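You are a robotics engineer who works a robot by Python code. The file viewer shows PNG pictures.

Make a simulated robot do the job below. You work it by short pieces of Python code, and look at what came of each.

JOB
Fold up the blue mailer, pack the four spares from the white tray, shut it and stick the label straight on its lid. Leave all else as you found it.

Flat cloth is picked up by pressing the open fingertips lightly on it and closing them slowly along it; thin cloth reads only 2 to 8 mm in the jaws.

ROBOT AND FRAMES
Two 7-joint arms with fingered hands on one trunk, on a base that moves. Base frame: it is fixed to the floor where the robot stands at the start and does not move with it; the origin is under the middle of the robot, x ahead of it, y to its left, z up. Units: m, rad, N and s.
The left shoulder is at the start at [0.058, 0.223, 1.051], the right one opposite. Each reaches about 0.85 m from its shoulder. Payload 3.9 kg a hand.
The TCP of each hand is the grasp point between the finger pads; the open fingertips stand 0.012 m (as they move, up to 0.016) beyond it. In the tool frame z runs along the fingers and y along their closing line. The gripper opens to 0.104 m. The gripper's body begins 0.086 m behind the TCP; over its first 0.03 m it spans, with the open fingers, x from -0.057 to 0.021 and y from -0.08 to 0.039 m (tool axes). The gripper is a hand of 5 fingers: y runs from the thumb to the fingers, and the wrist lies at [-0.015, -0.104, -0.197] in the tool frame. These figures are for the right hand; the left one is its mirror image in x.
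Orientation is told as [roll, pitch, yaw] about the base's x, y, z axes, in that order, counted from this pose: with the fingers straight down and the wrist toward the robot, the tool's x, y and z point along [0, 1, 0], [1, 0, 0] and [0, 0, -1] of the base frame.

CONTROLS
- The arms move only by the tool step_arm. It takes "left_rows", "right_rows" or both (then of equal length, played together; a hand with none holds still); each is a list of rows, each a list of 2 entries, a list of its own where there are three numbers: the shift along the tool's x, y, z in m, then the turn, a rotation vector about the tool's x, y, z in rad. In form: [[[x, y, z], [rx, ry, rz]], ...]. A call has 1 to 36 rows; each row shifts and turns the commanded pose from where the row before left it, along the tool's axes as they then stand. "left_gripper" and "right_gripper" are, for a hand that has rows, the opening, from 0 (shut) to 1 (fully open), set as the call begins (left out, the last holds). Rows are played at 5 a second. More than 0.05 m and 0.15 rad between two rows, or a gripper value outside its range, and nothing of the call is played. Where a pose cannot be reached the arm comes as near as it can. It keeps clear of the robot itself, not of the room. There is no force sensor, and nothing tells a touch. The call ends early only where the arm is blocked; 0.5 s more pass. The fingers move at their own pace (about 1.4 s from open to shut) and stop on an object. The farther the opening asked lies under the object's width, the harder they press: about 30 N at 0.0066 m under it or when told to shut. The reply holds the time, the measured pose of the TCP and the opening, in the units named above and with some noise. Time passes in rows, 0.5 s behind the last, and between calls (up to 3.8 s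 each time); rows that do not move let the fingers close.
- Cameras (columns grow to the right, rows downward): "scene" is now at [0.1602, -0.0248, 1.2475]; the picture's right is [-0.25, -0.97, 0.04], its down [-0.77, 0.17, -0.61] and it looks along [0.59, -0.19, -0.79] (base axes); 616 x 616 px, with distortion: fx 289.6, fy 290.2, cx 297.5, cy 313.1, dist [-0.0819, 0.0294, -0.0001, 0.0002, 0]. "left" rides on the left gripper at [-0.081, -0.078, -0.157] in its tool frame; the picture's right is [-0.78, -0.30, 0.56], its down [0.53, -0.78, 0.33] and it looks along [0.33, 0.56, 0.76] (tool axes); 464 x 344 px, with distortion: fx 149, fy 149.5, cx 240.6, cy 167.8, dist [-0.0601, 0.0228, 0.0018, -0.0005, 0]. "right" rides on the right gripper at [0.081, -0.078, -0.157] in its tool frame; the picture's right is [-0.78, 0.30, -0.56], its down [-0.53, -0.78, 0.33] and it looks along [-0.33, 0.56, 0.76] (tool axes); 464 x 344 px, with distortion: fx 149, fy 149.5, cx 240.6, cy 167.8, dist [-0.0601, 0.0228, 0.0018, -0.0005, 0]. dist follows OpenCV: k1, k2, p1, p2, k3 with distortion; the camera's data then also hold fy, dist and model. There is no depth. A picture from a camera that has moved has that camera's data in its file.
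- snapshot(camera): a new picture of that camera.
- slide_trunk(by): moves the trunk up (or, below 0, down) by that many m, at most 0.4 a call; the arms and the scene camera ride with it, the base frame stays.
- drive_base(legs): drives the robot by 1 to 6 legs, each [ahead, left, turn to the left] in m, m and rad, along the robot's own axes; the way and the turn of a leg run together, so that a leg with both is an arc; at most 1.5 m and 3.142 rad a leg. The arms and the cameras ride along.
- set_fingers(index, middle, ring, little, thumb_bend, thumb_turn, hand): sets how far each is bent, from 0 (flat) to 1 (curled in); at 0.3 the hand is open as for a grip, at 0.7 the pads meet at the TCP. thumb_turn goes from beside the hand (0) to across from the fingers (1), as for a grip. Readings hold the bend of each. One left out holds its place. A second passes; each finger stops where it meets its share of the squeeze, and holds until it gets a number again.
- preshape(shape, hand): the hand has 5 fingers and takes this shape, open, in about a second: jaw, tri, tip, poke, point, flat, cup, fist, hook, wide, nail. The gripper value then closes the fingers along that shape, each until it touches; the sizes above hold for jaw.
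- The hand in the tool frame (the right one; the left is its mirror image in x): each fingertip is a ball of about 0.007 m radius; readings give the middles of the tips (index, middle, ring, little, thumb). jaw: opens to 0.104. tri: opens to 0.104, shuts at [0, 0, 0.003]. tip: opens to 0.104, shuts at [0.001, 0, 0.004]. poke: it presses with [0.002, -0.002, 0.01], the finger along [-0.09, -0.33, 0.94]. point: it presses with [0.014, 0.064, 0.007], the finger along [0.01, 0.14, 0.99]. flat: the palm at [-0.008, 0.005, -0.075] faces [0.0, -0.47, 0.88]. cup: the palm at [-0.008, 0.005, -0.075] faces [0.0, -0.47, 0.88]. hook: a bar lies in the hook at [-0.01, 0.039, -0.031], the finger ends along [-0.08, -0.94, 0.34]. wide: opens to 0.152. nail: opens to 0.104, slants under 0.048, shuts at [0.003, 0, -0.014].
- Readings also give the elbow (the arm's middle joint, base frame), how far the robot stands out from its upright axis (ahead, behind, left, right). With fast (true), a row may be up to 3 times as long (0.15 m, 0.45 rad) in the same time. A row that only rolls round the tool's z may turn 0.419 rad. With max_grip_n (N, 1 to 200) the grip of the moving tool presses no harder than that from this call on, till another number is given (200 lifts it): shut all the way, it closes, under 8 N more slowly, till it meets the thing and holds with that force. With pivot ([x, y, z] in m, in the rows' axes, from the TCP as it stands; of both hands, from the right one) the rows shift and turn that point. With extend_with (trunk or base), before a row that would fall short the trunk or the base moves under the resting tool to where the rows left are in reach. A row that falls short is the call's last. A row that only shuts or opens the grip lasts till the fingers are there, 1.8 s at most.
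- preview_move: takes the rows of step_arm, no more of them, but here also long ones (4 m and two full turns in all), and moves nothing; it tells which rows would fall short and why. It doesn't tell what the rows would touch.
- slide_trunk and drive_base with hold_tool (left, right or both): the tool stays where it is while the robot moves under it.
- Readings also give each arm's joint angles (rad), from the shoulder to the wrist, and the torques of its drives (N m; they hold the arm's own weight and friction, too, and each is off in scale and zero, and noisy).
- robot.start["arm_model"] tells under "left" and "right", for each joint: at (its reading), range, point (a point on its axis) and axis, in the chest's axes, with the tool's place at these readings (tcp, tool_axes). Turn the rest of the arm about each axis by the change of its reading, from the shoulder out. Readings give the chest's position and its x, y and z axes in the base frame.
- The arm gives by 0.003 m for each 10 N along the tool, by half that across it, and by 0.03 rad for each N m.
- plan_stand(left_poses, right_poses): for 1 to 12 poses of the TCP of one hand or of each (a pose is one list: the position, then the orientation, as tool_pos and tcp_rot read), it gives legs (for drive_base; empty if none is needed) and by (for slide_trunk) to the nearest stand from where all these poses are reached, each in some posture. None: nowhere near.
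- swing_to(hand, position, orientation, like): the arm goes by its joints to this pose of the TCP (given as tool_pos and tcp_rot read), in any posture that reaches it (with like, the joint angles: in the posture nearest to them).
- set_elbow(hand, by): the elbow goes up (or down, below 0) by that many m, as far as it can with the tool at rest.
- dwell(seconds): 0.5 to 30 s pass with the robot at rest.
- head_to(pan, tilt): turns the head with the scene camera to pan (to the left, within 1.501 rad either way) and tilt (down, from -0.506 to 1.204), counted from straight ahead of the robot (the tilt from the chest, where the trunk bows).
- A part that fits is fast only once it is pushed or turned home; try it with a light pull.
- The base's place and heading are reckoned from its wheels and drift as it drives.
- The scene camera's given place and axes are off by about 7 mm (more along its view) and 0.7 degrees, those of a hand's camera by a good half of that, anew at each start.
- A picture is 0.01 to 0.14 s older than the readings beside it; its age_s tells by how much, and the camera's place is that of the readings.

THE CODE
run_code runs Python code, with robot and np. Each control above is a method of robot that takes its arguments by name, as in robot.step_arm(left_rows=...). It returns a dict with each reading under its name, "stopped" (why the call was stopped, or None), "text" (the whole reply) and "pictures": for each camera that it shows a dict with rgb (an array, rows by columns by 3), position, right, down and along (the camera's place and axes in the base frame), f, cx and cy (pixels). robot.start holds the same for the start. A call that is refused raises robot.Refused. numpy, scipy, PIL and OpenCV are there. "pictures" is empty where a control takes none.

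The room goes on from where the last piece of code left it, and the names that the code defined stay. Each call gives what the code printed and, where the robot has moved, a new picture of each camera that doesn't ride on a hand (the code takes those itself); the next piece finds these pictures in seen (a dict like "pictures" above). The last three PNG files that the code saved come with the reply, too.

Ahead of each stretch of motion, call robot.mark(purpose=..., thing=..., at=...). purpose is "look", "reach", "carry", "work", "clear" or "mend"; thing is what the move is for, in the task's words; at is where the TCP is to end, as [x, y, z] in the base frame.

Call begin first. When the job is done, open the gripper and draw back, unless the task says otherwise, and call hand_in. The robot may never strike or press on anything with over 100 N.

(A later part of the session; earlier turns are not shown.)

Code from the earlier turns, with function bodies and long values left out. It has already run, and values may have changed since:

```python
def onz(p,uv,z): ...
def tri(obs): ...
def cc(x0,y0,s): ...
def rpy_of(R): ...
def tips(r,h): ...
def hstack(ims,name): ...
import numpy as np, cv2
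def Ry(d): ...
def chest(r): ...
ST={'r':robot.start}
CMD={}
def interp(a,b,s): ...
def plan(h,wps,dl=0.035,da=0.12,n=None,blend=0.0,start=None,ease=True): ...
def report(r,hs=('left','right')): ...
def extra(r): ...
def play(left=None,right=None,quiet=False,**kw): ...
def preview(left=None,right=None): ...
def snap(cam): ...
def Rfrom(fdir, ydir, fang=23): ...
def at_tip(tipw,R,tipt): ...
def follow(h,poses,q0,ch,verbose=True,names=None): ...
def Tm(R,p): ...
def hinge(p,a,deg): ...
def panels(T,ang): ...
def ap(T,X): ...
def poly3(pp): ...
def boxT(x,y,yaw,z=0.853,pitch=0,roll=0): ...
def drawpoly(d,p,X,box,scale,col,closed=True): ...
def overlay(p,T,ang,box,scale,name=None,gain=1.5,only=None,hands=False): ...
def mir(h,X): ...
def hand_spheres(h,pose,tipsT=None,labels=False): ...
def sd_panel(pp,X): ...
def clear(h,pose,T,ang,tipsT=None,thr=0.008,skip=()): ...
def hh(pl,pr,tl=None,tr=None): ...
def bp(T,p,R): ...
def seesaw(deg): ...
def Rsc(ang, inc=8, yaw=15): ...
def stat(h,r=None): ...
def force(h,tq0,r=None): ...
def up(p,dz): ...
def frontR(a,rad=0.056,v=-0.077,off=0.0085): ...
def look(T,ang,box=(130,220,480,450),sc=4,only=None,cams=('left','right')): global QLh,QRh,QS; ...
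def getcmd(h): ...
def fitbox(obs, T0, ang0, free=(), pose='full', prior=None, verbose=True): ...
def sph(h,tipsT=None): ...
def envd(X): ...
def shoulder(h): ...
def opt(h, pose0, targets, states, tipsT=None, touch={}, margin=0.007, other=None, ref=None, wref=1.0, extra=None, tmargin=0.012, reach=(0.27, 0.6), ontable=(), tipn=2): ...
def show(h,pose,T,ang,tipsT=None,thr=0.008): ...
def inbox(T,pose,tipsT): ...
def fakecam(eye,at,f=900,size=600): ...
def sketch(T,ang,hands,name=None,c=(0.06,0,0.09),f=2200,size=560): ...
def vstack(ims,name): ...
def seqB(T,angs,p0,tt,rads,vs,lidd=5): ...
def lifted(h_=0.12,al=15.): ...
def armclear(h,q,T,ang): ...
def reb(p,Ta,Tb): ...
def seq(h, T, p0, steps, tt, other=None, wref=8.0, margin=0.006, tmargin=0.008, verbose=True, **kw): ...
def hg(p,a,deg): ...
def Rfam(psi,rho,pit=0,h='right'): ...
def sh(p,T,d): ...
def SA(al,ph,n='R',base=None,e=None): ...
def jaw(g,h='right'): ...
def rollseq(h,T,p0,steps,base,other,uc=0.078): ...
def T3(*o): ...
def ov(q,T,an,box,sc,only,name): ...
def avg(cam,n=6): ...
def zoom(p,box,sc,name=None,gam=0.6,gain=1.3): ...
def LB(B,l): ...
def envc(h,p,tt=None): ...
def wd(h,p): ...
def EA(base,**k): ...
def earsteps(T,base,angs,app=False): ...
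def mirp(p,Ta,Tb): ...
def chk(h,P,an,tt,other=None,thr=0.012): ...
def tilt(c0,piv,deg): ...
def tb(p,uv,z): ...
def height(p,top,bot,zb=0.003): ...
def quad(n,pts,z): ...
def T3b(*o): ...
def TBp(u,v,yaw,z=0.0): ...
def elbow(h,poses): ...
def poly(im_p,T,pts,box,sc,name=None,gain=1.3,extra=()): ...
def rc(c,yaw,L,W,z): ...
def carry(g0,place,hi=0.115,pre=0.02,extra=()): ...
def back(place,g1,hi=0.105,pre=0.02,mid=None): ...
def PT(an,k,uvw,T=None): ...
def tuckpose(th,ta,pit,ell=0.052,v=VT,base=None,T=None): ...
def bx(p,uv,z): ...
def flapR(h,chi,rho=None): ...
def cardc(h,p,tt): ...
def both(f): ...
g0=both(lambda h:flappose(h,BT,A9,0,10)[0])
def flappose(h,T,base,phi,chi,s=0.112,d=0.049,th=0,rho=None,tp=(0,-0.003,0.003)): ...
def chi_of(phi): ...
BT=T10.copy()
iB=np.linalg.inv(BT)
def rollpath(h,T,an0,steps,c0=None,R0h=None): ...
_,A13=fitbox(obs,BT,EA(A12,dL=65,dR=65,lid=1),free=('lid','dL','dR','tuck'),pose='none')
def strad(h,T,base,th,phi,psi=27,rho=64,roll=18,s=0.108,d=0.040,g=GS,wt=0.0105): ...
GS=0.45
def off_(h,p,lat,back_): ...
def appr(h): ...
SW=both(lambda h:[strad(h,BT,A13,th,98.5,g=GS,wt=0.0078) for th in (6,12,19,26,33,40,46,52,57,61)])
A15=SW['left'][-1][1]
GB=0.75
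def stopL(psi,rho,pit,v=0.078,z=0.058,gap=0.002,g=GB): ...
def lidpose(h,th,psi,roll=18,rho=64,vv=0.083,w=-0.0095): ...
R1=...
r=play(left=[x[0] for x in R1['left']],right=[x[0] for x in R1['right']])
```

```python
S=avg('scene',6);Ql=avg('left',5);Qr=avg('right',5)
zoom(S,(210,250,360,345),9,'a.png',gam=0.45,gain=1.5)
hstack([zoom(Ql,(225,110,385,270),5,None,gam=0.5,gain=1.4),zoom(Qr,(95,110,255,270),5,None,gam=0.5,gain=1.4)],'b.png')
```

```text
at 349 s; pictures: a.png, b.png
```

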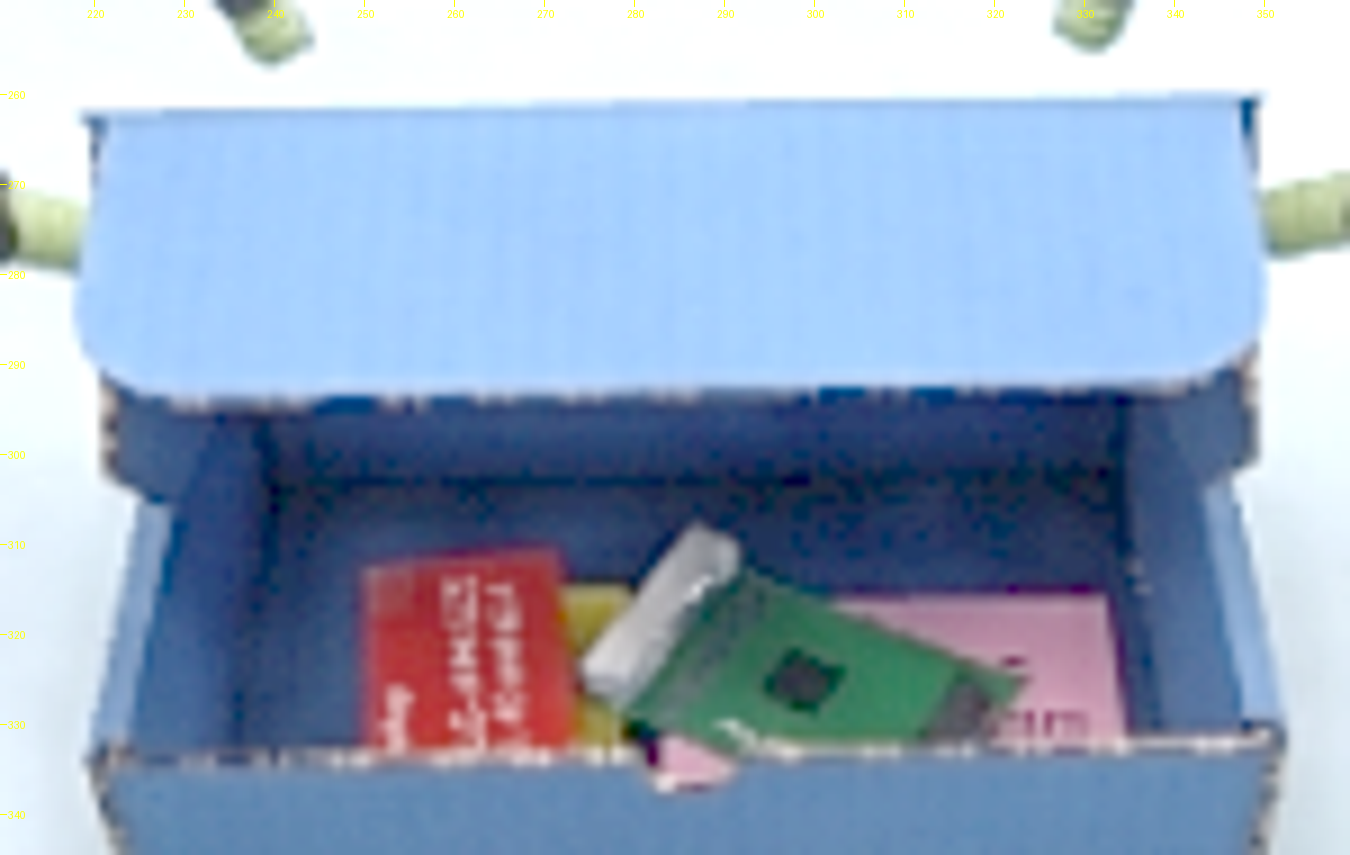

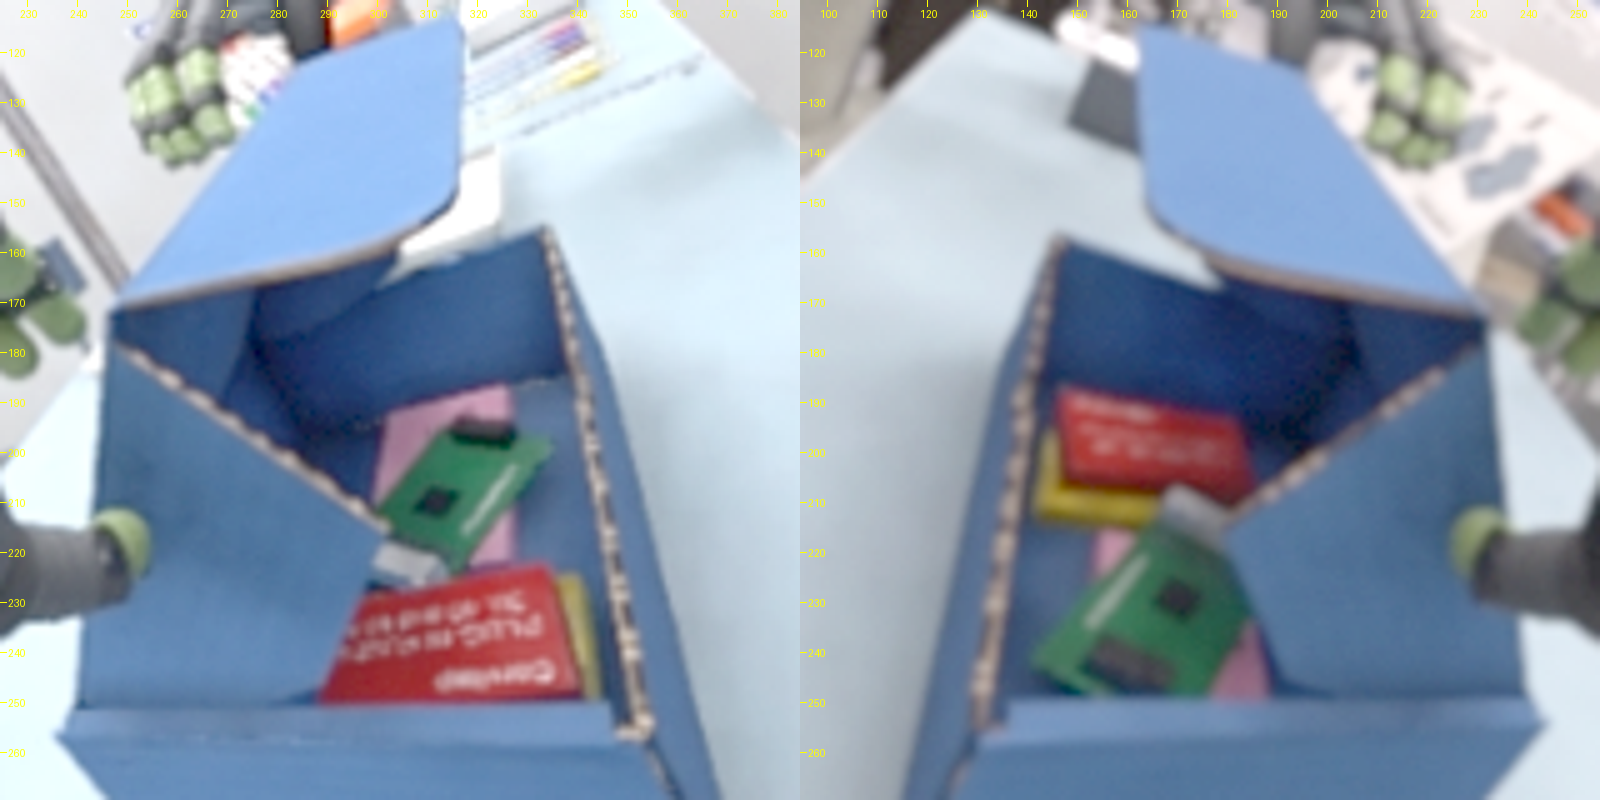

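```python
s=cc(210,250,9);l=cc(225,110,5);q=cc(95-160,110,5)
obs=[(S,'lid',(0.39,0.1135),s(85,117)),(S,'lid',(0.39,-0.1135),s(1262,97)),(Ql,'lid',(0.39,0.1135),l(108,312)),(Qr,'lid',(0.39,-0.1135),q(1487,315)),
(Ql,'dL',(0.356,0.1765),l(390,528)),(Qr,'dR',(0.356,-0.1765),q(1222,522)),(Ql,'dL',(0.299,0.1765),l(322,682)),(Qr,'dR',(0.299,-0.1765),q(1283,678)),(S,'dL',(0.299,0.1765),s(105,470)),(S,'dR',(0.299,-0.1765),s(1256,460)),
(Ql,'tuck',(0.453,0.102),l(455,200)),(Qr,'tuck',(0.453,-0.102),q(1152,205)),(S,'tuck',(0.458,0.091),s(170,402)),(S,'tuck',(0.458,-0.091),s(1180,383)),
(S,'F',(-0.0735,0.124),s(90,765)),(S,'F',(-0.0735,-0.124),s(1283,742)),(Ql,'F',(-0.0735,0.124),l(655,740)),(Qr,'F',(-0.0735,-0.124),q(972,742)),(Ql,'F',(-0.0735,-0.124),l(548,228)),(Qr,'F',(-0.0735,0.124),q(1057,235))]
T16,A16=fitbox(obs,BT,EA(A15,lid=43,dL=88,dR=88),free=('lid','dL','dR','tuck'),pose='plane')
print(ap(iB,T16[:3,3]))
for k,o in {'crease L':[(S,s(85,117)),(Ql,l(108,312))],'crease R':[(S,s(1262,97)),(Qr,q(1487,315))],'dL low':[(S,s(105,470)),(Ql,l(322,682))],'dR low':[(S,s(1256,460)),(Qr,q(1283,678))],'F L':[(S,s(90,765)),(Ql,l(655,740)),(Qr,q(1057,235))],'F R':[(S,s(1283,742)),(Qr,q(972,742)),(Ql,l(548,228))],'tuck L':[(Ql,l(455,200)),(Qr,q(1140,25)),(S,s(100,372))],'tuck R':[(Qr,q(1152,205)),(Ql,l(462,25)),(S,s(1245,352))]}.items():
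    X,e=tri(o);print(k,ap(iB,X).round(4),np.abs(e).max().round(1))
print(ap(iB,PT(A16,'lid',[0.39,0,0])),ap(iB,PT(A16,'lid',[0.236,0,0])),ap(iB,PT(A16,'tuck',[0.453,0,0])))
```

```text
pos [ 0.5737 -0.2043  0.854 ] rpy [0.  0.  8.9] {'lid': np.float64(42.5), 'dL': np.float64(88.2), 'dR': np.float64(88.4), 'tuck': np.float64(54.8)} res [-0.7  1.6  1.6  2.   4.1  0.7 -2.4  1.1 -1.6  1.2  2.4  2.3 -1.4 -0.4  3.4 -0.7  8.2  3.4 -5.9  2.8 -2.9  0.7  4.6  2.8 -2.1 -1.2  2.5 -0.8 -0.1  1.2  1.3
  1.5  3.   1.2 -2.4  0.   1.7 -1.5 -0.8 -0.8]
[-0.0056 -0.0006  0.    ]
crease L [0.0582 0.1124 0.1915] 0.8
crease R [ 0.0588 -0.1115  0.1914] 0.1
dL low [0.0569 0.1258 0.0974] 1.6
dR low [ 0.058  -0.1236  0.094 ] 2.1
F L [-0.0022  0.1228  0.0719] 0.6
F R [-0.     -0.1232  0.0708] 1.7
tuck L [-0.0087  0.0993  0.1814] 1.4
tuck R [-0.007  -0.0979  0.1802] 3.3
[0.0603 0.     0.1899] [0.1611 0.     0.0735] [-0.0011  0.      0.1832]
at 349 s; pictures: none, as the robot has not moved
```

```python
obs[8]=(S,'dL',(0.356,0.1765),s(105,470));obs[9]=(S,'dR',(0.356,-0.1765),s(1256,460))
_,A16=fitbox(obs[:14],BT,EA(A15,lid=43,dL=88,dR=88),free=('lid','dL','dR','tuck'),pose='none')
for k,o in {'dL top':[(S,s(105,470)),(Ql,l(390,528))],'dR top':[(S,s(1256,460)),(Qr,q(1222,522))]}.items():
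    X,e=tri(o);print(k,ap(iB,X).round(4),np.abs(e).max().round(1))
for uv in ((140,505),(168,505),(1207,485),(1232,485),(100,740),(135,740),(1243,715),(1277,715)): print(ap(iB,onz(S,s(*uv),BT[2,3]+0.077)).round(4))
print(ap(iB,PT(A16,'lid',[0.39,0,0])),ap(iB,PT(A16,'tuck',[0.453,0,0])))
overlay(S,BT,A16,(210,250,360,345),9,'a.png',only=('lid','tuck','dL','dR','F'))
hstack([overlay(Ql,BT,A16,(225,110,385,270),5,only=('lid','tuck','dL','F')),overlay(Qr,BT,A16,(95,110,255,270),5,only=('lid','tuck','dR','F'))],'b.png')
```

```text
pos [ 0.5791 -0.2028  0.854 ] rpy [0.  0.  8.7] {'lid': np.float64(44.4), 'dL': np.float64(90.9), 'dR': np.float64(90.2), 'tuck': np.float64(50.2)} res [-0.3  2.4  1.   3.1  4.   4.1 -3.   3.8 -3.7  2.8  3.7  3.9 -4.1 -0.5  5.5 -0.6  3.5  0.4 -2.3 -0.1 -4.9  2.1  5.7  3.3 -2.4 -2.   2.  -1.3]
dL top [0.0272 0.1151 0.1271] 0.5
dR top [ 0.0271 -0.114   0.1265] 0.1
[0.0701 0.1234 0.077 ]
[0.0699 0.117  0.077 ]
[ 0.0721 -0.116   0.077 ]
[ 0.072  -0.1216  0.077 ]
[0.0007 0.121  0.077 ]
[0.0006 0.1137 0.077 ]
[ 0.0033 -0.1143  0.077 ]
[ 0.0032 -0.1213  0.077 ]
[0.0566 0.     0.1866] [-0.0051  0.      0.1829]
at 349 s; pictures: a.png, b.png
```

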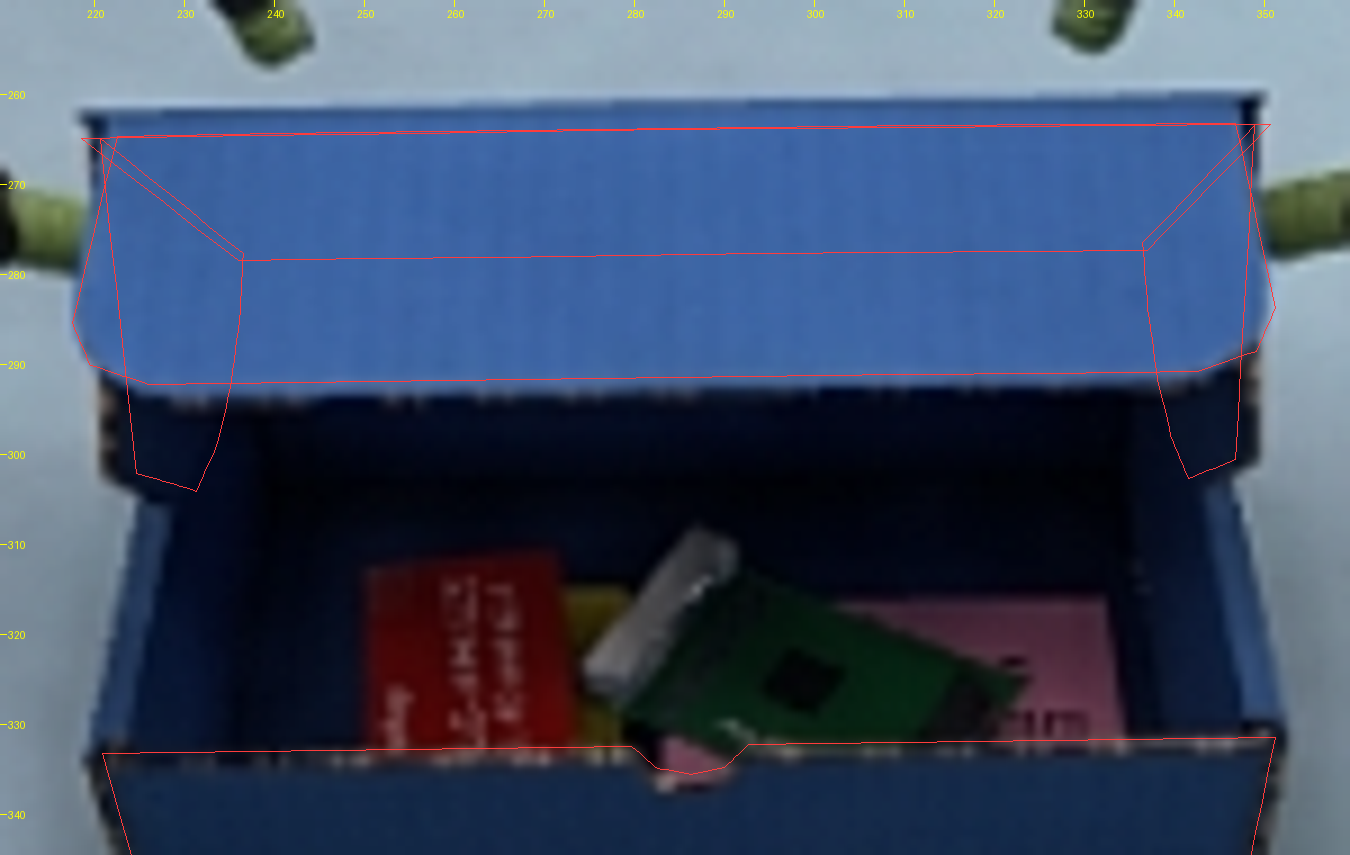

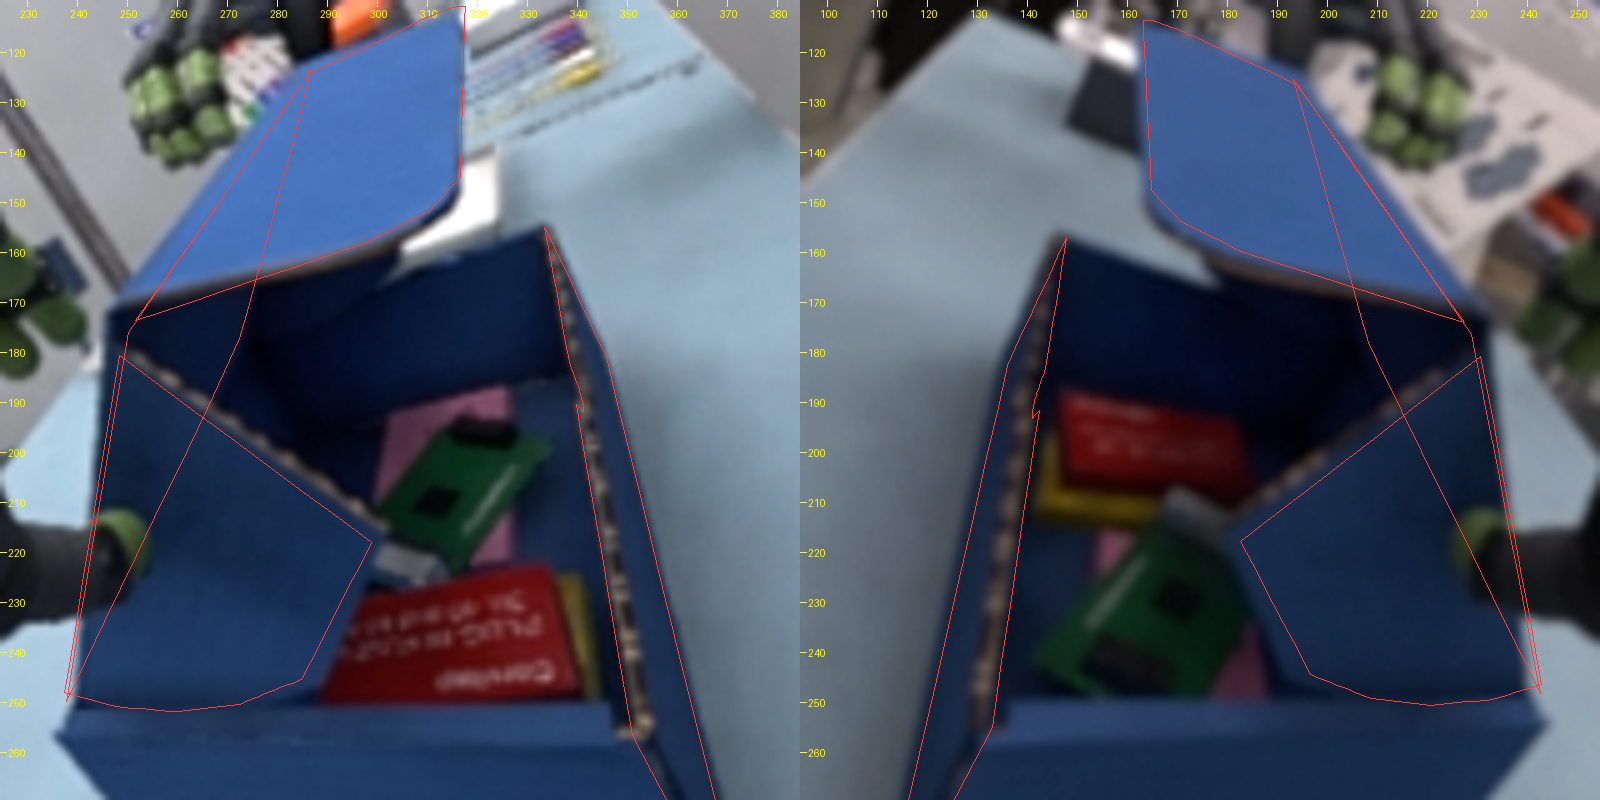

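```python
H2=np.array([0.1605,0.0755]);L2=0.1537;GT=0.5;VP=0.058
def dirv(a): a=np.radians(a);return np.array([-np.sin(a),np.cos(a)])
def tipT(th,ta): return H2+L2*dirv(th)+0.070*dirv(th+ta)
def thumbT(th,ta,ell,w=0.0095): return H2+L2*dirv(th)+ell*dirv(th+ta)+w*dirv(th+ta-90)
def fingT(th,s_,w=0.0095): return H2+s_*dirv(th)+w*dirv(th-90)
ttR=jaw(GT,'right')
def hp(uz,pit,ti,v=VP): return at_tip(ap(BT,[uz[0],v+ttR[ti][0],uz[1]]),BT[:3,:3]@Rfam(0,0,pit,'right'),ttR[ti])
def mA(th,ta): return EA(A16,lid=th+1.65,tuck=ta,dL=90,dR=90)
TAU=108
dist=np.linalg.norm(ttR[0][1:]-ttR[4][1:])
t_=thumbT(0,TAU,0.040)-H2;dn=-t_[0]+0.0095;sF=t_[1]-np.sqrt(dist**2-dn**2);print('dist',dist,'sF',sF)
def pit_of(th):
    d_=fingT(th,sF)-thumbT(th,TAU,0.040);a_=ttR[0][1:]-ttR[4][1:]
    return np.degrees(np.arctan2(d_[1],d_[0])+np.arctan2(a_[1],a_[0]))
fold=[]
for f in np.linspace(0,1,8):
    th=42+3*f;ta=57+(TAU-57)*f;pit=14+(pit_of(45)-14)*f
    fold.append((hp(thumbT(th,ta,0.047-0.007*f),pit,4),mA(th,ta)))
low=[(hp(thumbT(th,TAU,0.040),pit_of(th),4),mA(th,TAU)) for th in (50,55,59,62,65,68,70.5)]
ends=[(hp(fingT(th,sF),p_,0),mA(th,ta)) for th,p_,ta in ((72,23,98),(75,17,94),(80,11,90),(85,7,88),(89,5,86),(91.5,5,86))]
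pS=stopL(38,47,15,gap=-0.001);ttL=jaw(GB,'left')
for p,an in fold+low+ends: print(round(an['lid']-1.65),round(an['tuck']),ap(iB,p[0]).round(3),np.degrees(rpy_of(BT[:3,:3].T@p[1])).round(),wd('right',p),tipT(an['lid']-1.65,an['tuck']).round(4),show('right',p,BT,an,ttR,thr=0.008),hh(pS,p,ttL,ttR))
```

```text
dist 0.0665075183719856 sF 0.107070438362204
42 57 [0.042 0.058 0.202] [  0. -14.  -0.] 0.446 [-0.0115  0.1788] tuck:t 3 ('cam', 'f0', 119)
42 64 [0.042 0.058 0.195] [  0. -13.   0.] 0.448 [-0.0102  0.1688] tuck:t 3 ('cam', 'f0', 119)
43 72 [0.043 0.058 0.187] [  0. -11.   0.] 0.451 [-0.0078  0.1592] tuck:t 3 ('cam', 'f0', 119)
43 79 [0.045 0.058 0.18 ] [  0. -10.   0.] 0.455 [-0.0042  0.1501] lid:f1 6 tuck:t 4 ('cam', 'p0', 118)
44 86 [0.048 0.058 0.174] [ 0. -9.  0.] 0.46 [0.0005 0.1417] lid:f1 4 tuck:t 4 ('palm', 'f0', 113)
44 93 [0.051 0.058 0.168] [ 0. -8.  0.] 0.465 [0.0062 0.1341] lid:f1 2 tuck:t 4 ('palm', 'f0', 108)
45 101 [0.054 0.058 0.163] [ 0. -6.  0.] 0.471 [0.0128 0.1275] lid:f1 1 tuck:t 4 ('palm', 'f0', 103)
45 108 [0.058 0.058 0.158] [ 0. -5.  0.] 0.477 [0.02   0.1218] lid:f1 1 tuck:t 4 ('palm', 'f0', 99)
50 108 [0.051 0.058 0.149] [  0. -10.   0.] 0.456 [0.0165 0.1094] lid:f1 1 tuck:t 4 ('palm', 'f0', 102)
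55 108 [0.045 0.058 0.139] [  0. -15.  -0.] 0.438 [0.0141 0.0967] lid:f1 2 tuck:t 4 ('p0', 'f0', 105)
59 108 [0.041 0.058 0.131] [  0. -19.  -0.] 0.426 [0.013  0.0865] lid:f1 2 tuck:t 4 ('p0', 'f0', 107)
62 108 [0.039 0.058 0.125] [  0. -22.   0.] 0.419 [0.0126 0.0787] lid:f1 2 tuck:t 4 ('t', 'f0', 108)
65 108 [0.036 0.058 0.118] [  0. -25.   0.] 0.412 [0.0127 0.071 ] lid:f1 2 tuck:t 4 ('t', 'f0', 106)
68 108 [0.034 0.058 0.112] [ -0. -28.   0.] 0.407 [0.0131 0.0632] lid:f1 2 tuck:t 4 ('t', 'f0', 105)
70 108 [0.033 0.058 0.106] [  0. -31.   0.] 0.404 [0.0138 0.0568] F:t 8 lid:f1 2 tuck:t 3 ('t', 'f0', 103)
72 98 [0.03  0.058 0.108] [  0. -23.  -0.] 0.412 [0.0022 0.0541] lid:f1 2 tuck:t 3 ('t', 'f0', 102)
75 94 [0.027 0.058 0.106] [  0. -17.  -0.] 0.42 [-0.0013  0.0466] lid:f1 2 tuck:t 6 ('t', 'f0', 100)
80 90 [0.024 0.058 0.101] [  0. -11.   0.] 0.431 [-0.003   0.0333] lid:f1 2 ('t', 'f0', 97)
85 88 [0.021 0.058 0.094] [ 0. -7. -0.] 0.439 [-0.0011  0.0194] lid:f1 2 ('t', 'f0', 93)
89 86 [0.02  0.058 0.087] [ 0. -5. -0.] 0.443 [0.0007 0.0084] lid:f1 2 ('t', 'f0', 90)
92 86 [0.02  0.058 0.083] [ 0. -5. -0.] 0.443 [0.0038 0.0015] F:t 7 lid:f1 3 ('t', 'f0', 88)
at 349 s; pictures: none, as the robot has not moved
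```

```python
An=mA(41.8,57)
pr0=CMD['right'];f0=fold[0][0];preT=up(f0,0.012)
w1=sh(pr0,BT,[0.0,-0.015,0.045]);w2=interp(pr0,preT,0.45);w2=(ap(BT,[0.07,-0.075,0.255]),w2[1]);w3=interp(pr0,preT,0.9);w3=(ap(BT,[0.045,0.035,0.24]),w3[1])
PR=plan('right',[w1,w2,w3,preT],n=14,blend=0.03)
pl0=CMD['left']
def ltip(uvz,f): 
    R=interp(pl0,pS,f)[1];return at_tip(ap(BT,uvz),R,ttL[0])
PL=plan('left',[ltip([0.13,0.095,0.165],0.3),ltip([0.18,0.09,0.10],0.8),ltip([0.183,0.08,0.062],1),pS],n=14,blend=0.02)
chk('right',PR,An,ttR,thr=0.015)
print()
chk('left',PL,An,ttL,thr=0.015)
print([hh(a,b_,ttL,ttR)[2] for a,b_ in zip(PL,PR)], min(cardc('left',p,ttL)[0] for p in PL))
rr=preview(left=PL+[pS]*21,right=PR+[x[0] for x in fold+low+ends])
follow('left',PL[3::5],ST['r']['left_joint angles'],chest(ST['r']));follow('right',PR[3::5]+[x[0] for x in fold+low+ends][2::4],ST['r']['right_joint angles'],chest(ST['r']));
```

```text
[ 0.092 -0.113  0.183] [  7. -43.  66.] 0.501 lid:t 13 dR:t 13 env 0.154 
[ 0.09  -0.118  0.214] [  8. -42.  63.] 0.491  env 0.185 
[ 0.086 -0.11   0.224] [  9. -39.  57.] 0.467  env 0.196 
[ 0.082 -0.101  0.232] [  9. -37.  51.] 0.446 lid:t 15 env 0.205 
[ 0.078 -0.092  0.24 ] [  9. -34.  45.] 0.428  env 0.214 
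[ 0.074 -0.083  0.248] [  9. -31.  39.] 0.413  env 0.224 
[ 0.069 -0.071  0.253] [  9. -29.  34.] 0.401  env 0.23 
[ 0.065 -0.052  0.252] [  8. -26.  29.] 0.393  env 0.23 
[ 0.06  -0.032  0.249] [  7. -24.  23.] 0.391  env 0.229 
[ 0.056 -0.011  0.246] [  6. -21.  18.] 0.395  env 0.227 
[0.051 0.009 0.244] [  4. -19.  13.] 0.405  env 0.226 
[0.046 0.03  0.239] [  3. -17.   8.] 0.421  env 0.222 
[0.043 0.049 0.224] [  1. -15.   2.] 0.439  env 0.208 
[0.042 0.058 0.214] [  0. -14.   0.] 0.448 tuck:t 14 env 0.199 

[0.095 0.111 0.163] [ -9. -42. -64.] 0.502  env 0.115 
[0.101 0.117 0.156] [-13. -40. -61.] 0.509  env 0.105 
[0.107 0.123 0.148] [-16. -38. -58.] 0.517  env 0.094 
[0.112 0.128 0.141] [-19. -35. -55.] 0.525  env 0.085 
[0.118 0.129 0.133] [-21. -33. -53.] 0.533  env 0.074 
[0.125 0.129 0.124] [-24. -31. -51.] 0.541  env 0.062 
[0.131 0.128 0.115] [-26. -28. -49.] 0.549  env 0.05 
[0.137 0.127 0.106] [-28. -26. -47.] 0.558  env 0.039 
[0.143 0.126 0.098] [-31. -23. -45.] 0.567  env 0.029 
[0.149 0.124 0.089] [-32. -20. -43.] 0.576  env 0.019 
[0.152 0.122 0.078] [-34. -17. -42.] 0.582  env 0.013 
[0.152 0.118 0.065] [-36. -15. -40.] 0.587 B:f0 12 lid:f0 12 env 0.014 
[0.148 0.113 0.05 ] [-38. -12. -39.] 0.587 B:f0 9 lid:f0 11 eBL:t 11 sL:t 11 env 0.018 
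[0.141 0.111 0.048] [-38. -12. -39.] 0.58 B:f0 2 lid:f0 6 eBL:t 10 sL:t 10 env 0.025 
[149, 167, 172, 176, 180, 184, 186, 180, 175, 172, 169, 154, 129, 120] 0.07053553580078552
every row is in reach
left fingertips at the last pose, as now bent (base frame): [[0.724, -0.093, 0.908], [0.731, -0.082, 0.897], [0.741, -0.07, 0.891], [0.752, -0.054, 0.892], [0.674, -0.058, 0.892]]
right fingertips at the last pose, as now bent (base frame): [[0.619, -0.133, 0.935], [0.622, -0.149, 0.935], [0.625, -0.166, 0.938], [0.628, -0.181, 0.951], [0.559, -0.148, 0.931]]
0 [ 0.94  0.52 -0.36  1.31  1.76 -1.24 -0.69] worst 0.0 elbow [0.32 0.13 0.97] wrist [0.6  0.13 1.08]
1 [ 1.05  0.46 -0.47  1.04  1.68 -1.29 -0.55] worst 0.0 elbow [0.35 0.11 0.99] wrist [0.64 0.13 1.06]
2 [ 1.06  0.41 -0.54  0.94  1.63 -1.28 -0.41] worst 0.0 elbow [0.35 0.1  0.98] wrist [0.65 0.11 1.02]
0 [ 1.    0.53 -0.4   1.7   1.43 -1.11 -0.23] worst 0.0 elbow [ 0.43 -0.62  0.98] wrist [ 0.61 -0.48  1.18]
1 [ 1.26  0.4  -0.74  1.94  0.74 -1.45  0.69] worst 0.0 elbow [ 0.47 -0.57  1.04] wrist [ 0.52 -0.35  1.24]
2 [ 1.52  0.04 -1.13  1.69  0.55 -1.86  1.23] worst 0.0 elbow [ 0.49 -0.45  1.11] wrist [ 0.47 -0.18  1.23]
3 [ 1.51  0.06 -1.18  1.68  0.59 -1.81  1.26] worst 0.0 elbow [ 0.49 -0.46  1.1 ] wrist [ 0.48 -0.18  1.21]
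4 [ 1.5   0.06 -1.21  1.59  0.66 -1.75  1.25] worst 0.0 elbow [ 0.49 -0.46  1.1 ] wrist [ 0.5  -0.17  1.2 ]
5 [ 1.47  0.12 -1.4   1.79  0.44 -1.72  1.45] worst 0.0 elbow [ 0.49 -0.47  1.08] wrist [ 0.45 -0.18  1.14]
6 [ 1.42  0.13 -1.56  1.88  0.17 -1.73  1.59] worst 0.0 elbow [ 0.49 -0.48  1.07] wrist [ 0.42 -0.18  1.08]
7 [ 1.46  0.12 -1.4   1.73  0.64 -1.69  1.45] worst 0.0 elbow [ 0.49 -0.47  1.08] wrist [ 0.47 -0.18  1.13]
at 349 s; pictures: scene
```

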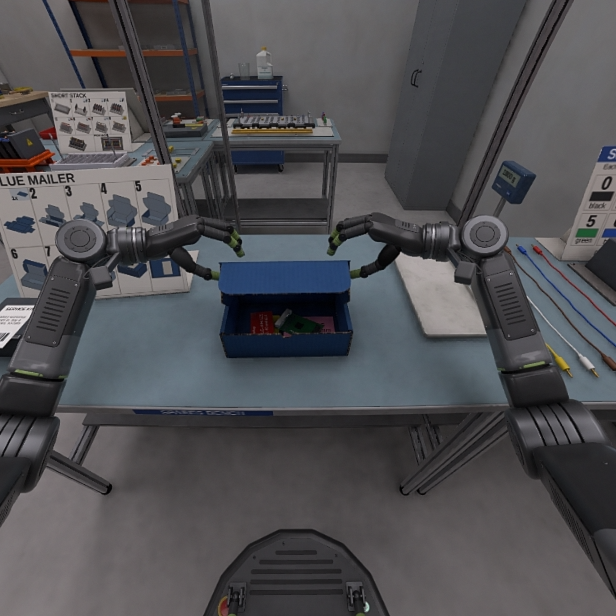

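```python
robot.mark(purpose='reach',thing="mailer's tuck flap",at=[float(x) for x in preT[0]])
r=play(left=PL,right=PR,left_gripper=GB,right_gripper=GT)
for h in g0: stat(h)
look(BT,An,box=(190,215,390,385),sc=6)
```

```text
left pos [ 0.7    -0.072   0.9013] err mm [-1.2 -0.6 -0.3] rot err [-0.006  0.002 -0.002] w 0.08 q [1.052, 0.412, -0.531, 0.942, 1.625, -1.29, -0.407]
right pos [ 0.6108 -0.1384  1.0681] err mm [-0.6  0.8 -0.2] rot err [-0.005 -0.003  0.007] w 0.051 q [1.541, 0.044, -1.15, 1.691, 0.571, -1.852, 1.243]
left err [-1.2 -0.6 -0.3] tips z [0.9039 0.894  0.8863 0.8894 0.8825] bend [0.4, 0.4, 0.4, 0.43, 0.39, 0.99] tq [16.95, 2.47, 4.75, 4.62, 1.07, 0.22, -0.07]
right err [-0.6  0.8 -0.2] tips z [1.0643 1.0659 1.0688 1.0823 1.0503] bend [0.5, 0.5, 0.5, 0.5, 0.5, 1.0] tq [16.24, -1.08, 6.21, 0.67, -1.01, 0.36, -0.05]
at 353 s; pictures: scene, a.png, b.png
```

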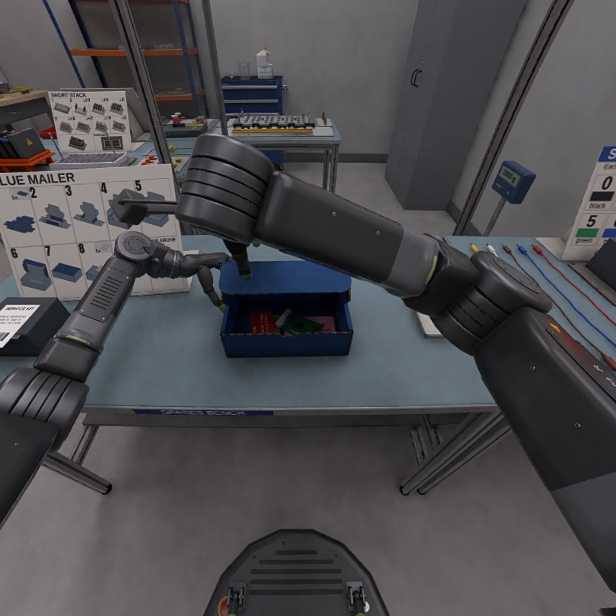

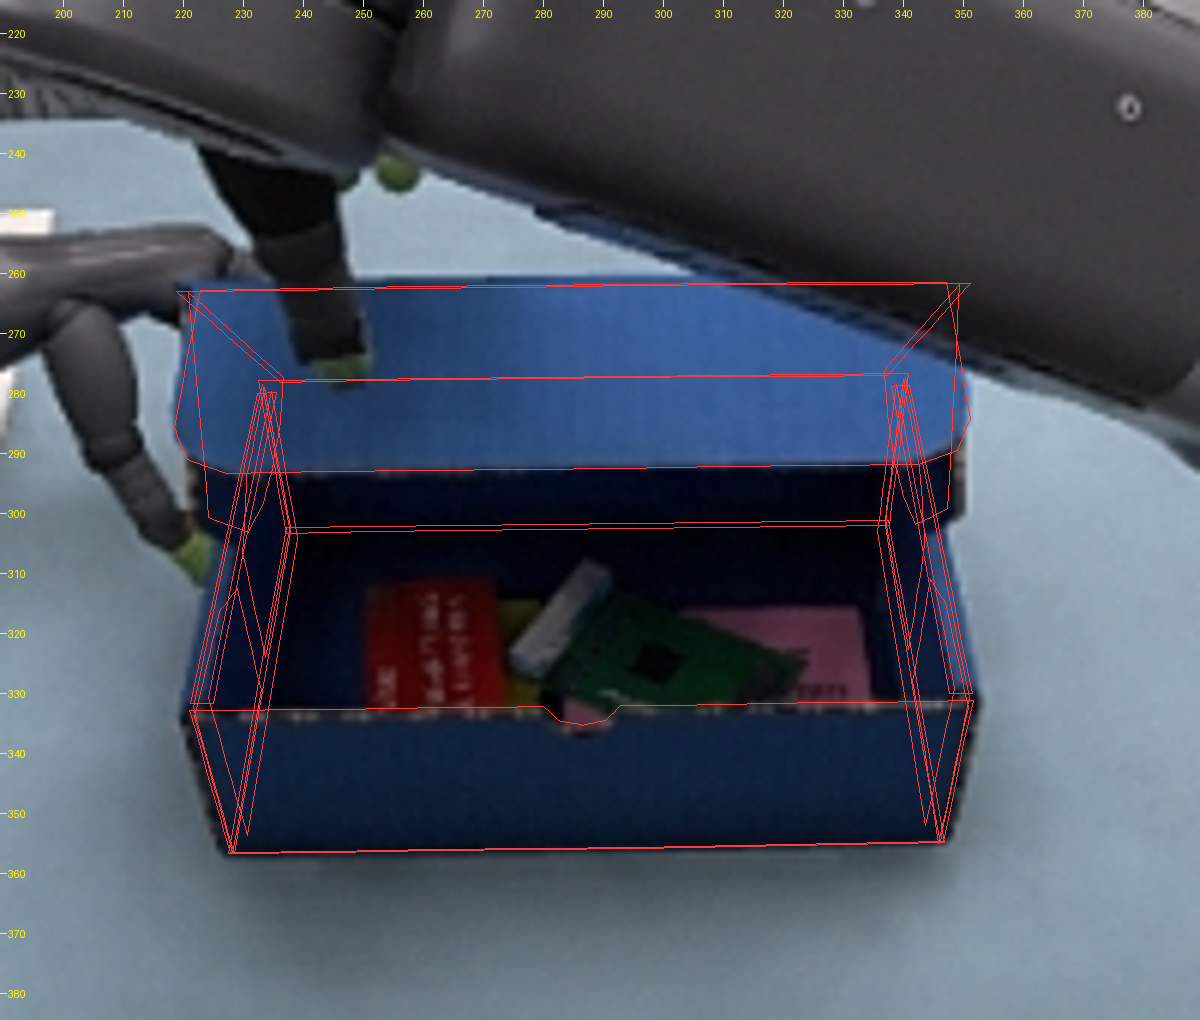

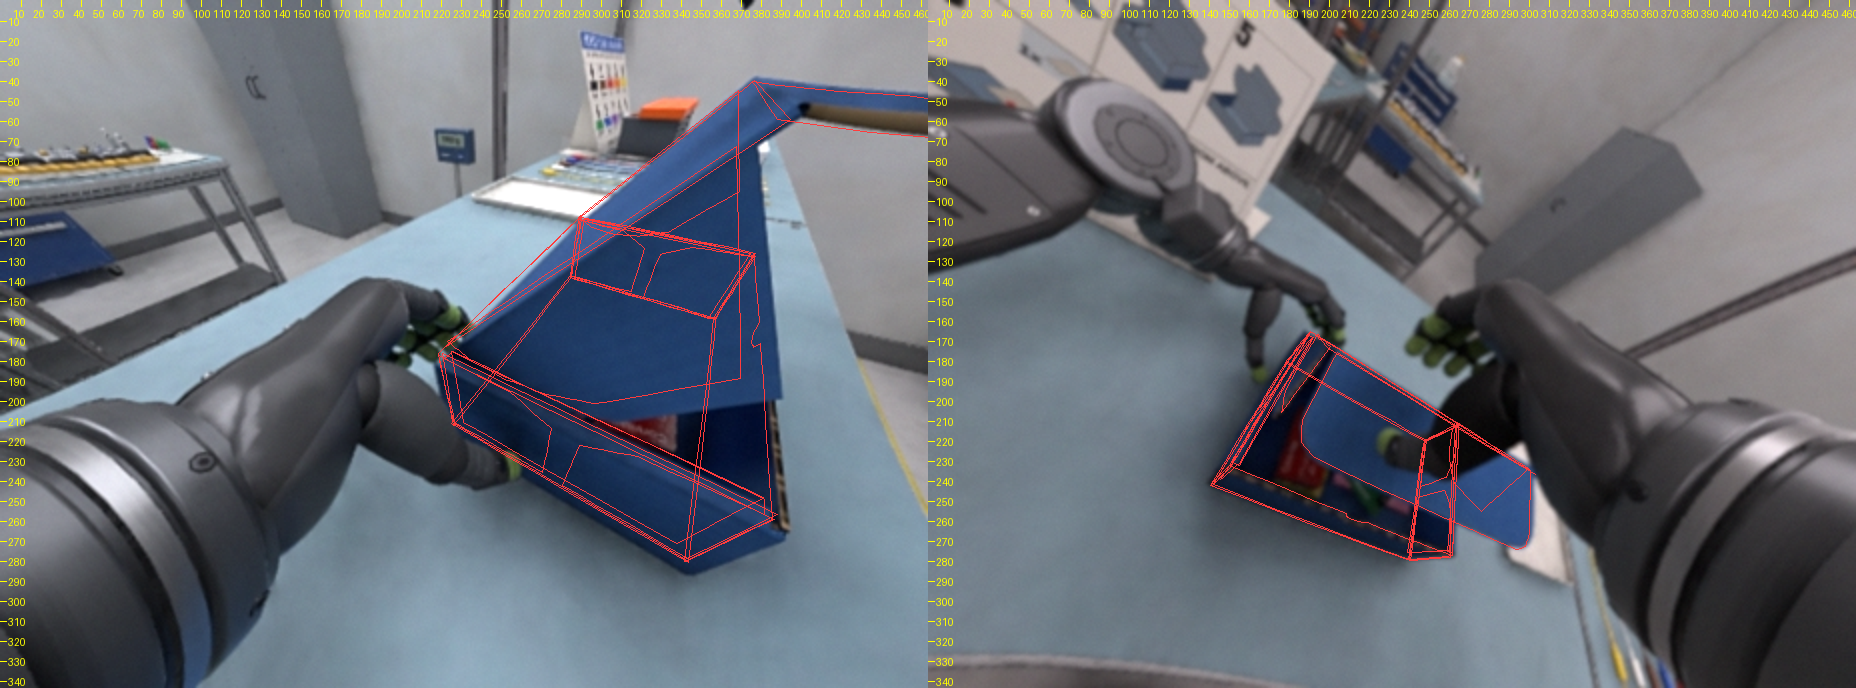

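```python
robot.mark(purpose='work',thing="mailer's tuck flap and lid",at=[float(x) for x in ends[-1][0][0]])
r=play(right=[x[0] for x in fold+low[:3]])
for h in g0: stat(h)
look(BT,low[2][1],box=(190,235,390,385),sc=6)
```

```text
right pos [ 0.6102 -0.1396  0.9856] err mm [-0.9 -0.4  0.4] rot err [-0.003  0.009  0.007] w 0.051 q [1.475, 0.12, -1.401, 1.785, 0.456, -1.712, 1.447]
left err [-1.6 -0.3  0. ] tips z [0.9047 0.8943 0.8866 0.8897 0.8828] bend [0.39, 0.4, 0.4, 0.43, 0.39, 0.99] tq [16.66, 2.52, 4.29, 5.21, 0.98, 0.3, -0.04]
right err [-0.9 -0.4  0.4] tips z [0.9845 0.986  0.9889 1.0021 0.9654] bend [0.5, 0.5, 0.5, 0.5, 0.51, 1.0] tq [15.34, 0.85, 5.89, -0.42, -1.15, -0.15, -0.08]
at 355 s; pictures: scene, a.png, b.png
```

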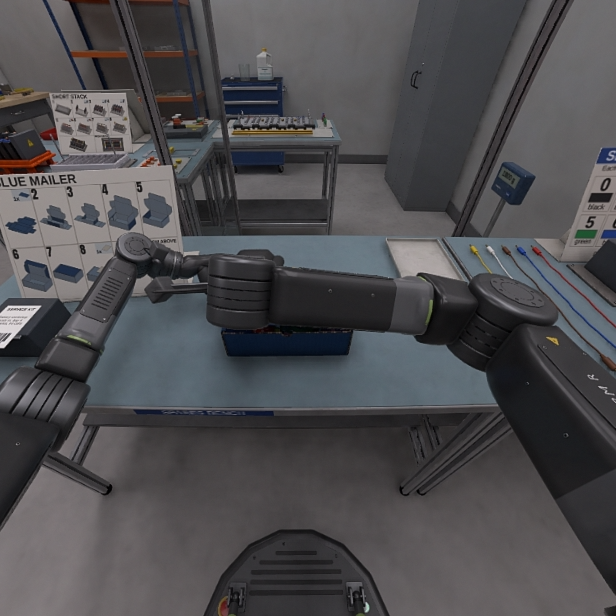

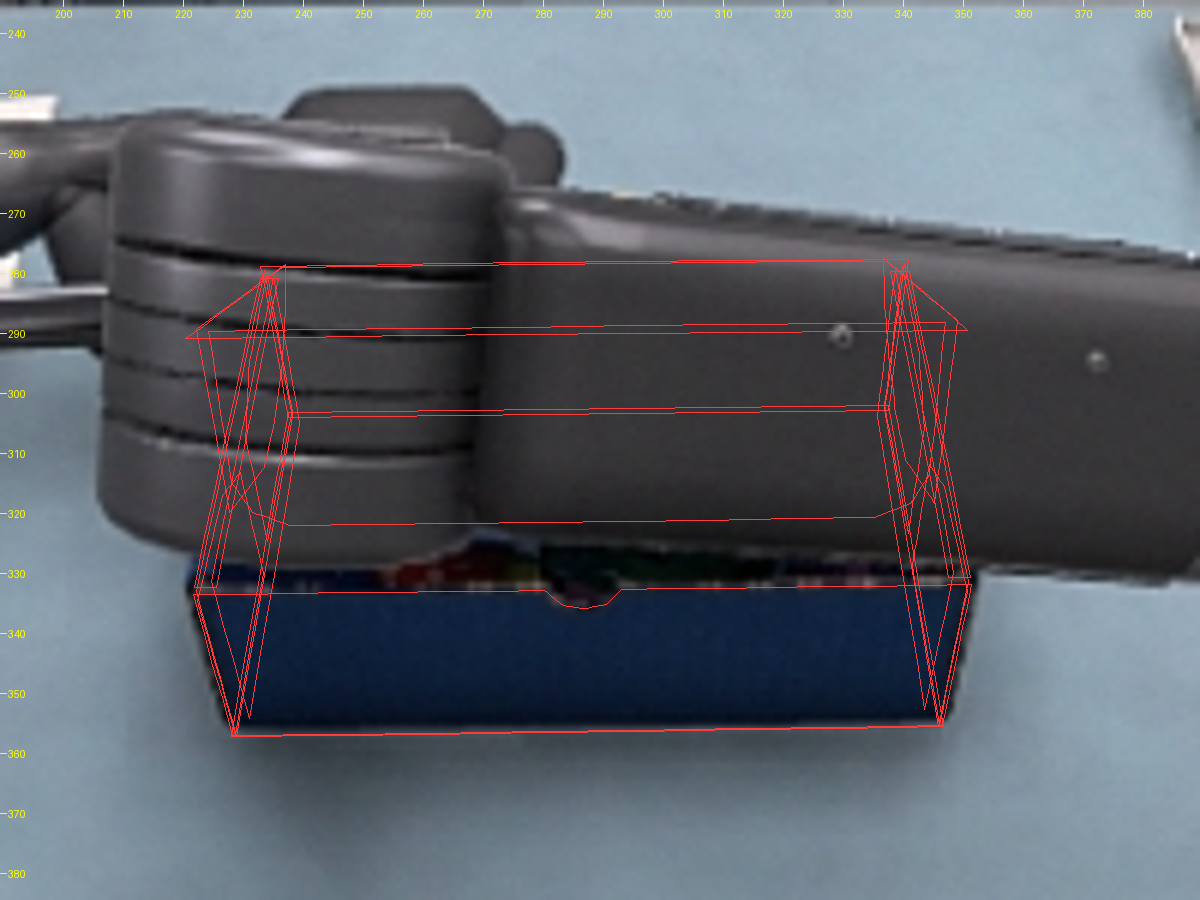

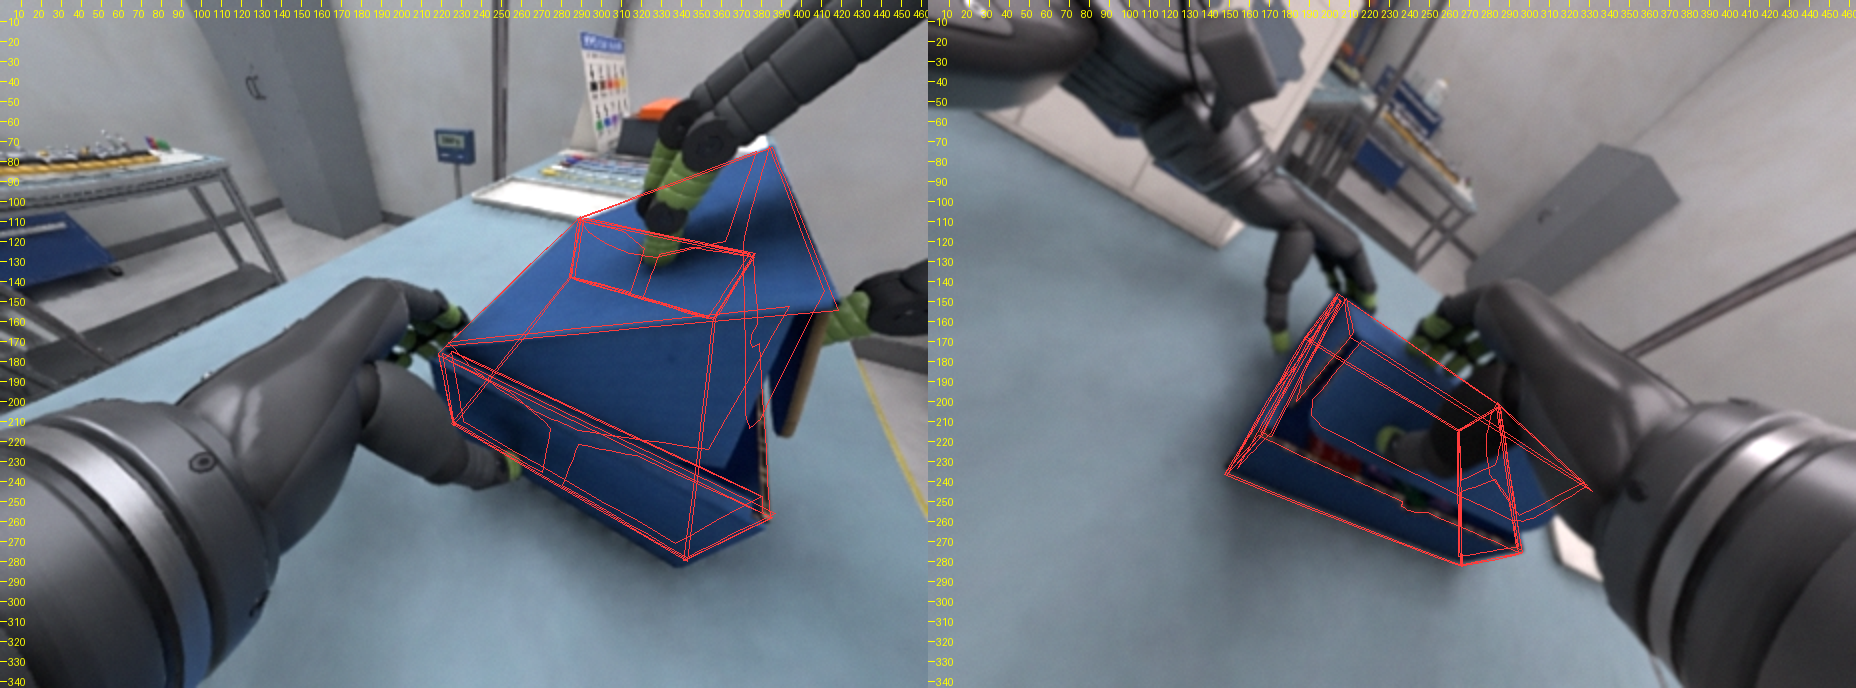

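```python
Ql=avg('left',4);Qr=avg('right',4)
hstack([zoom(Ql,(330,130,450,290),6,None,gam=0.5,gain=1.4),zoom(Qr,(140,135,340,295),6,None,gam=0.5,gain=1.4)],'b.png')
print(ap(iB,tips(ST['r'],'right')).round(4),ap(iB,tips(ST['r'],'left')).round(4))
```

```text
[[0.073  0.064  0.1375]
 [0.0729 0.0464 0.139 ]
 [0.0733 0.0309 0.1419]
 [0.0714 0.0153 0.1551]
 [0.0099 0.0572 0.1184]] [[0.1705 0.0767 0.0577]
 [0.1806 0.0864 0.0473]
 [0.191  0.0957 0.0396]
 [0.2034 0.1134 0.0427]
 [0.1022 0.1378 0.0358]]
at 355 s; pictures: b.png
```

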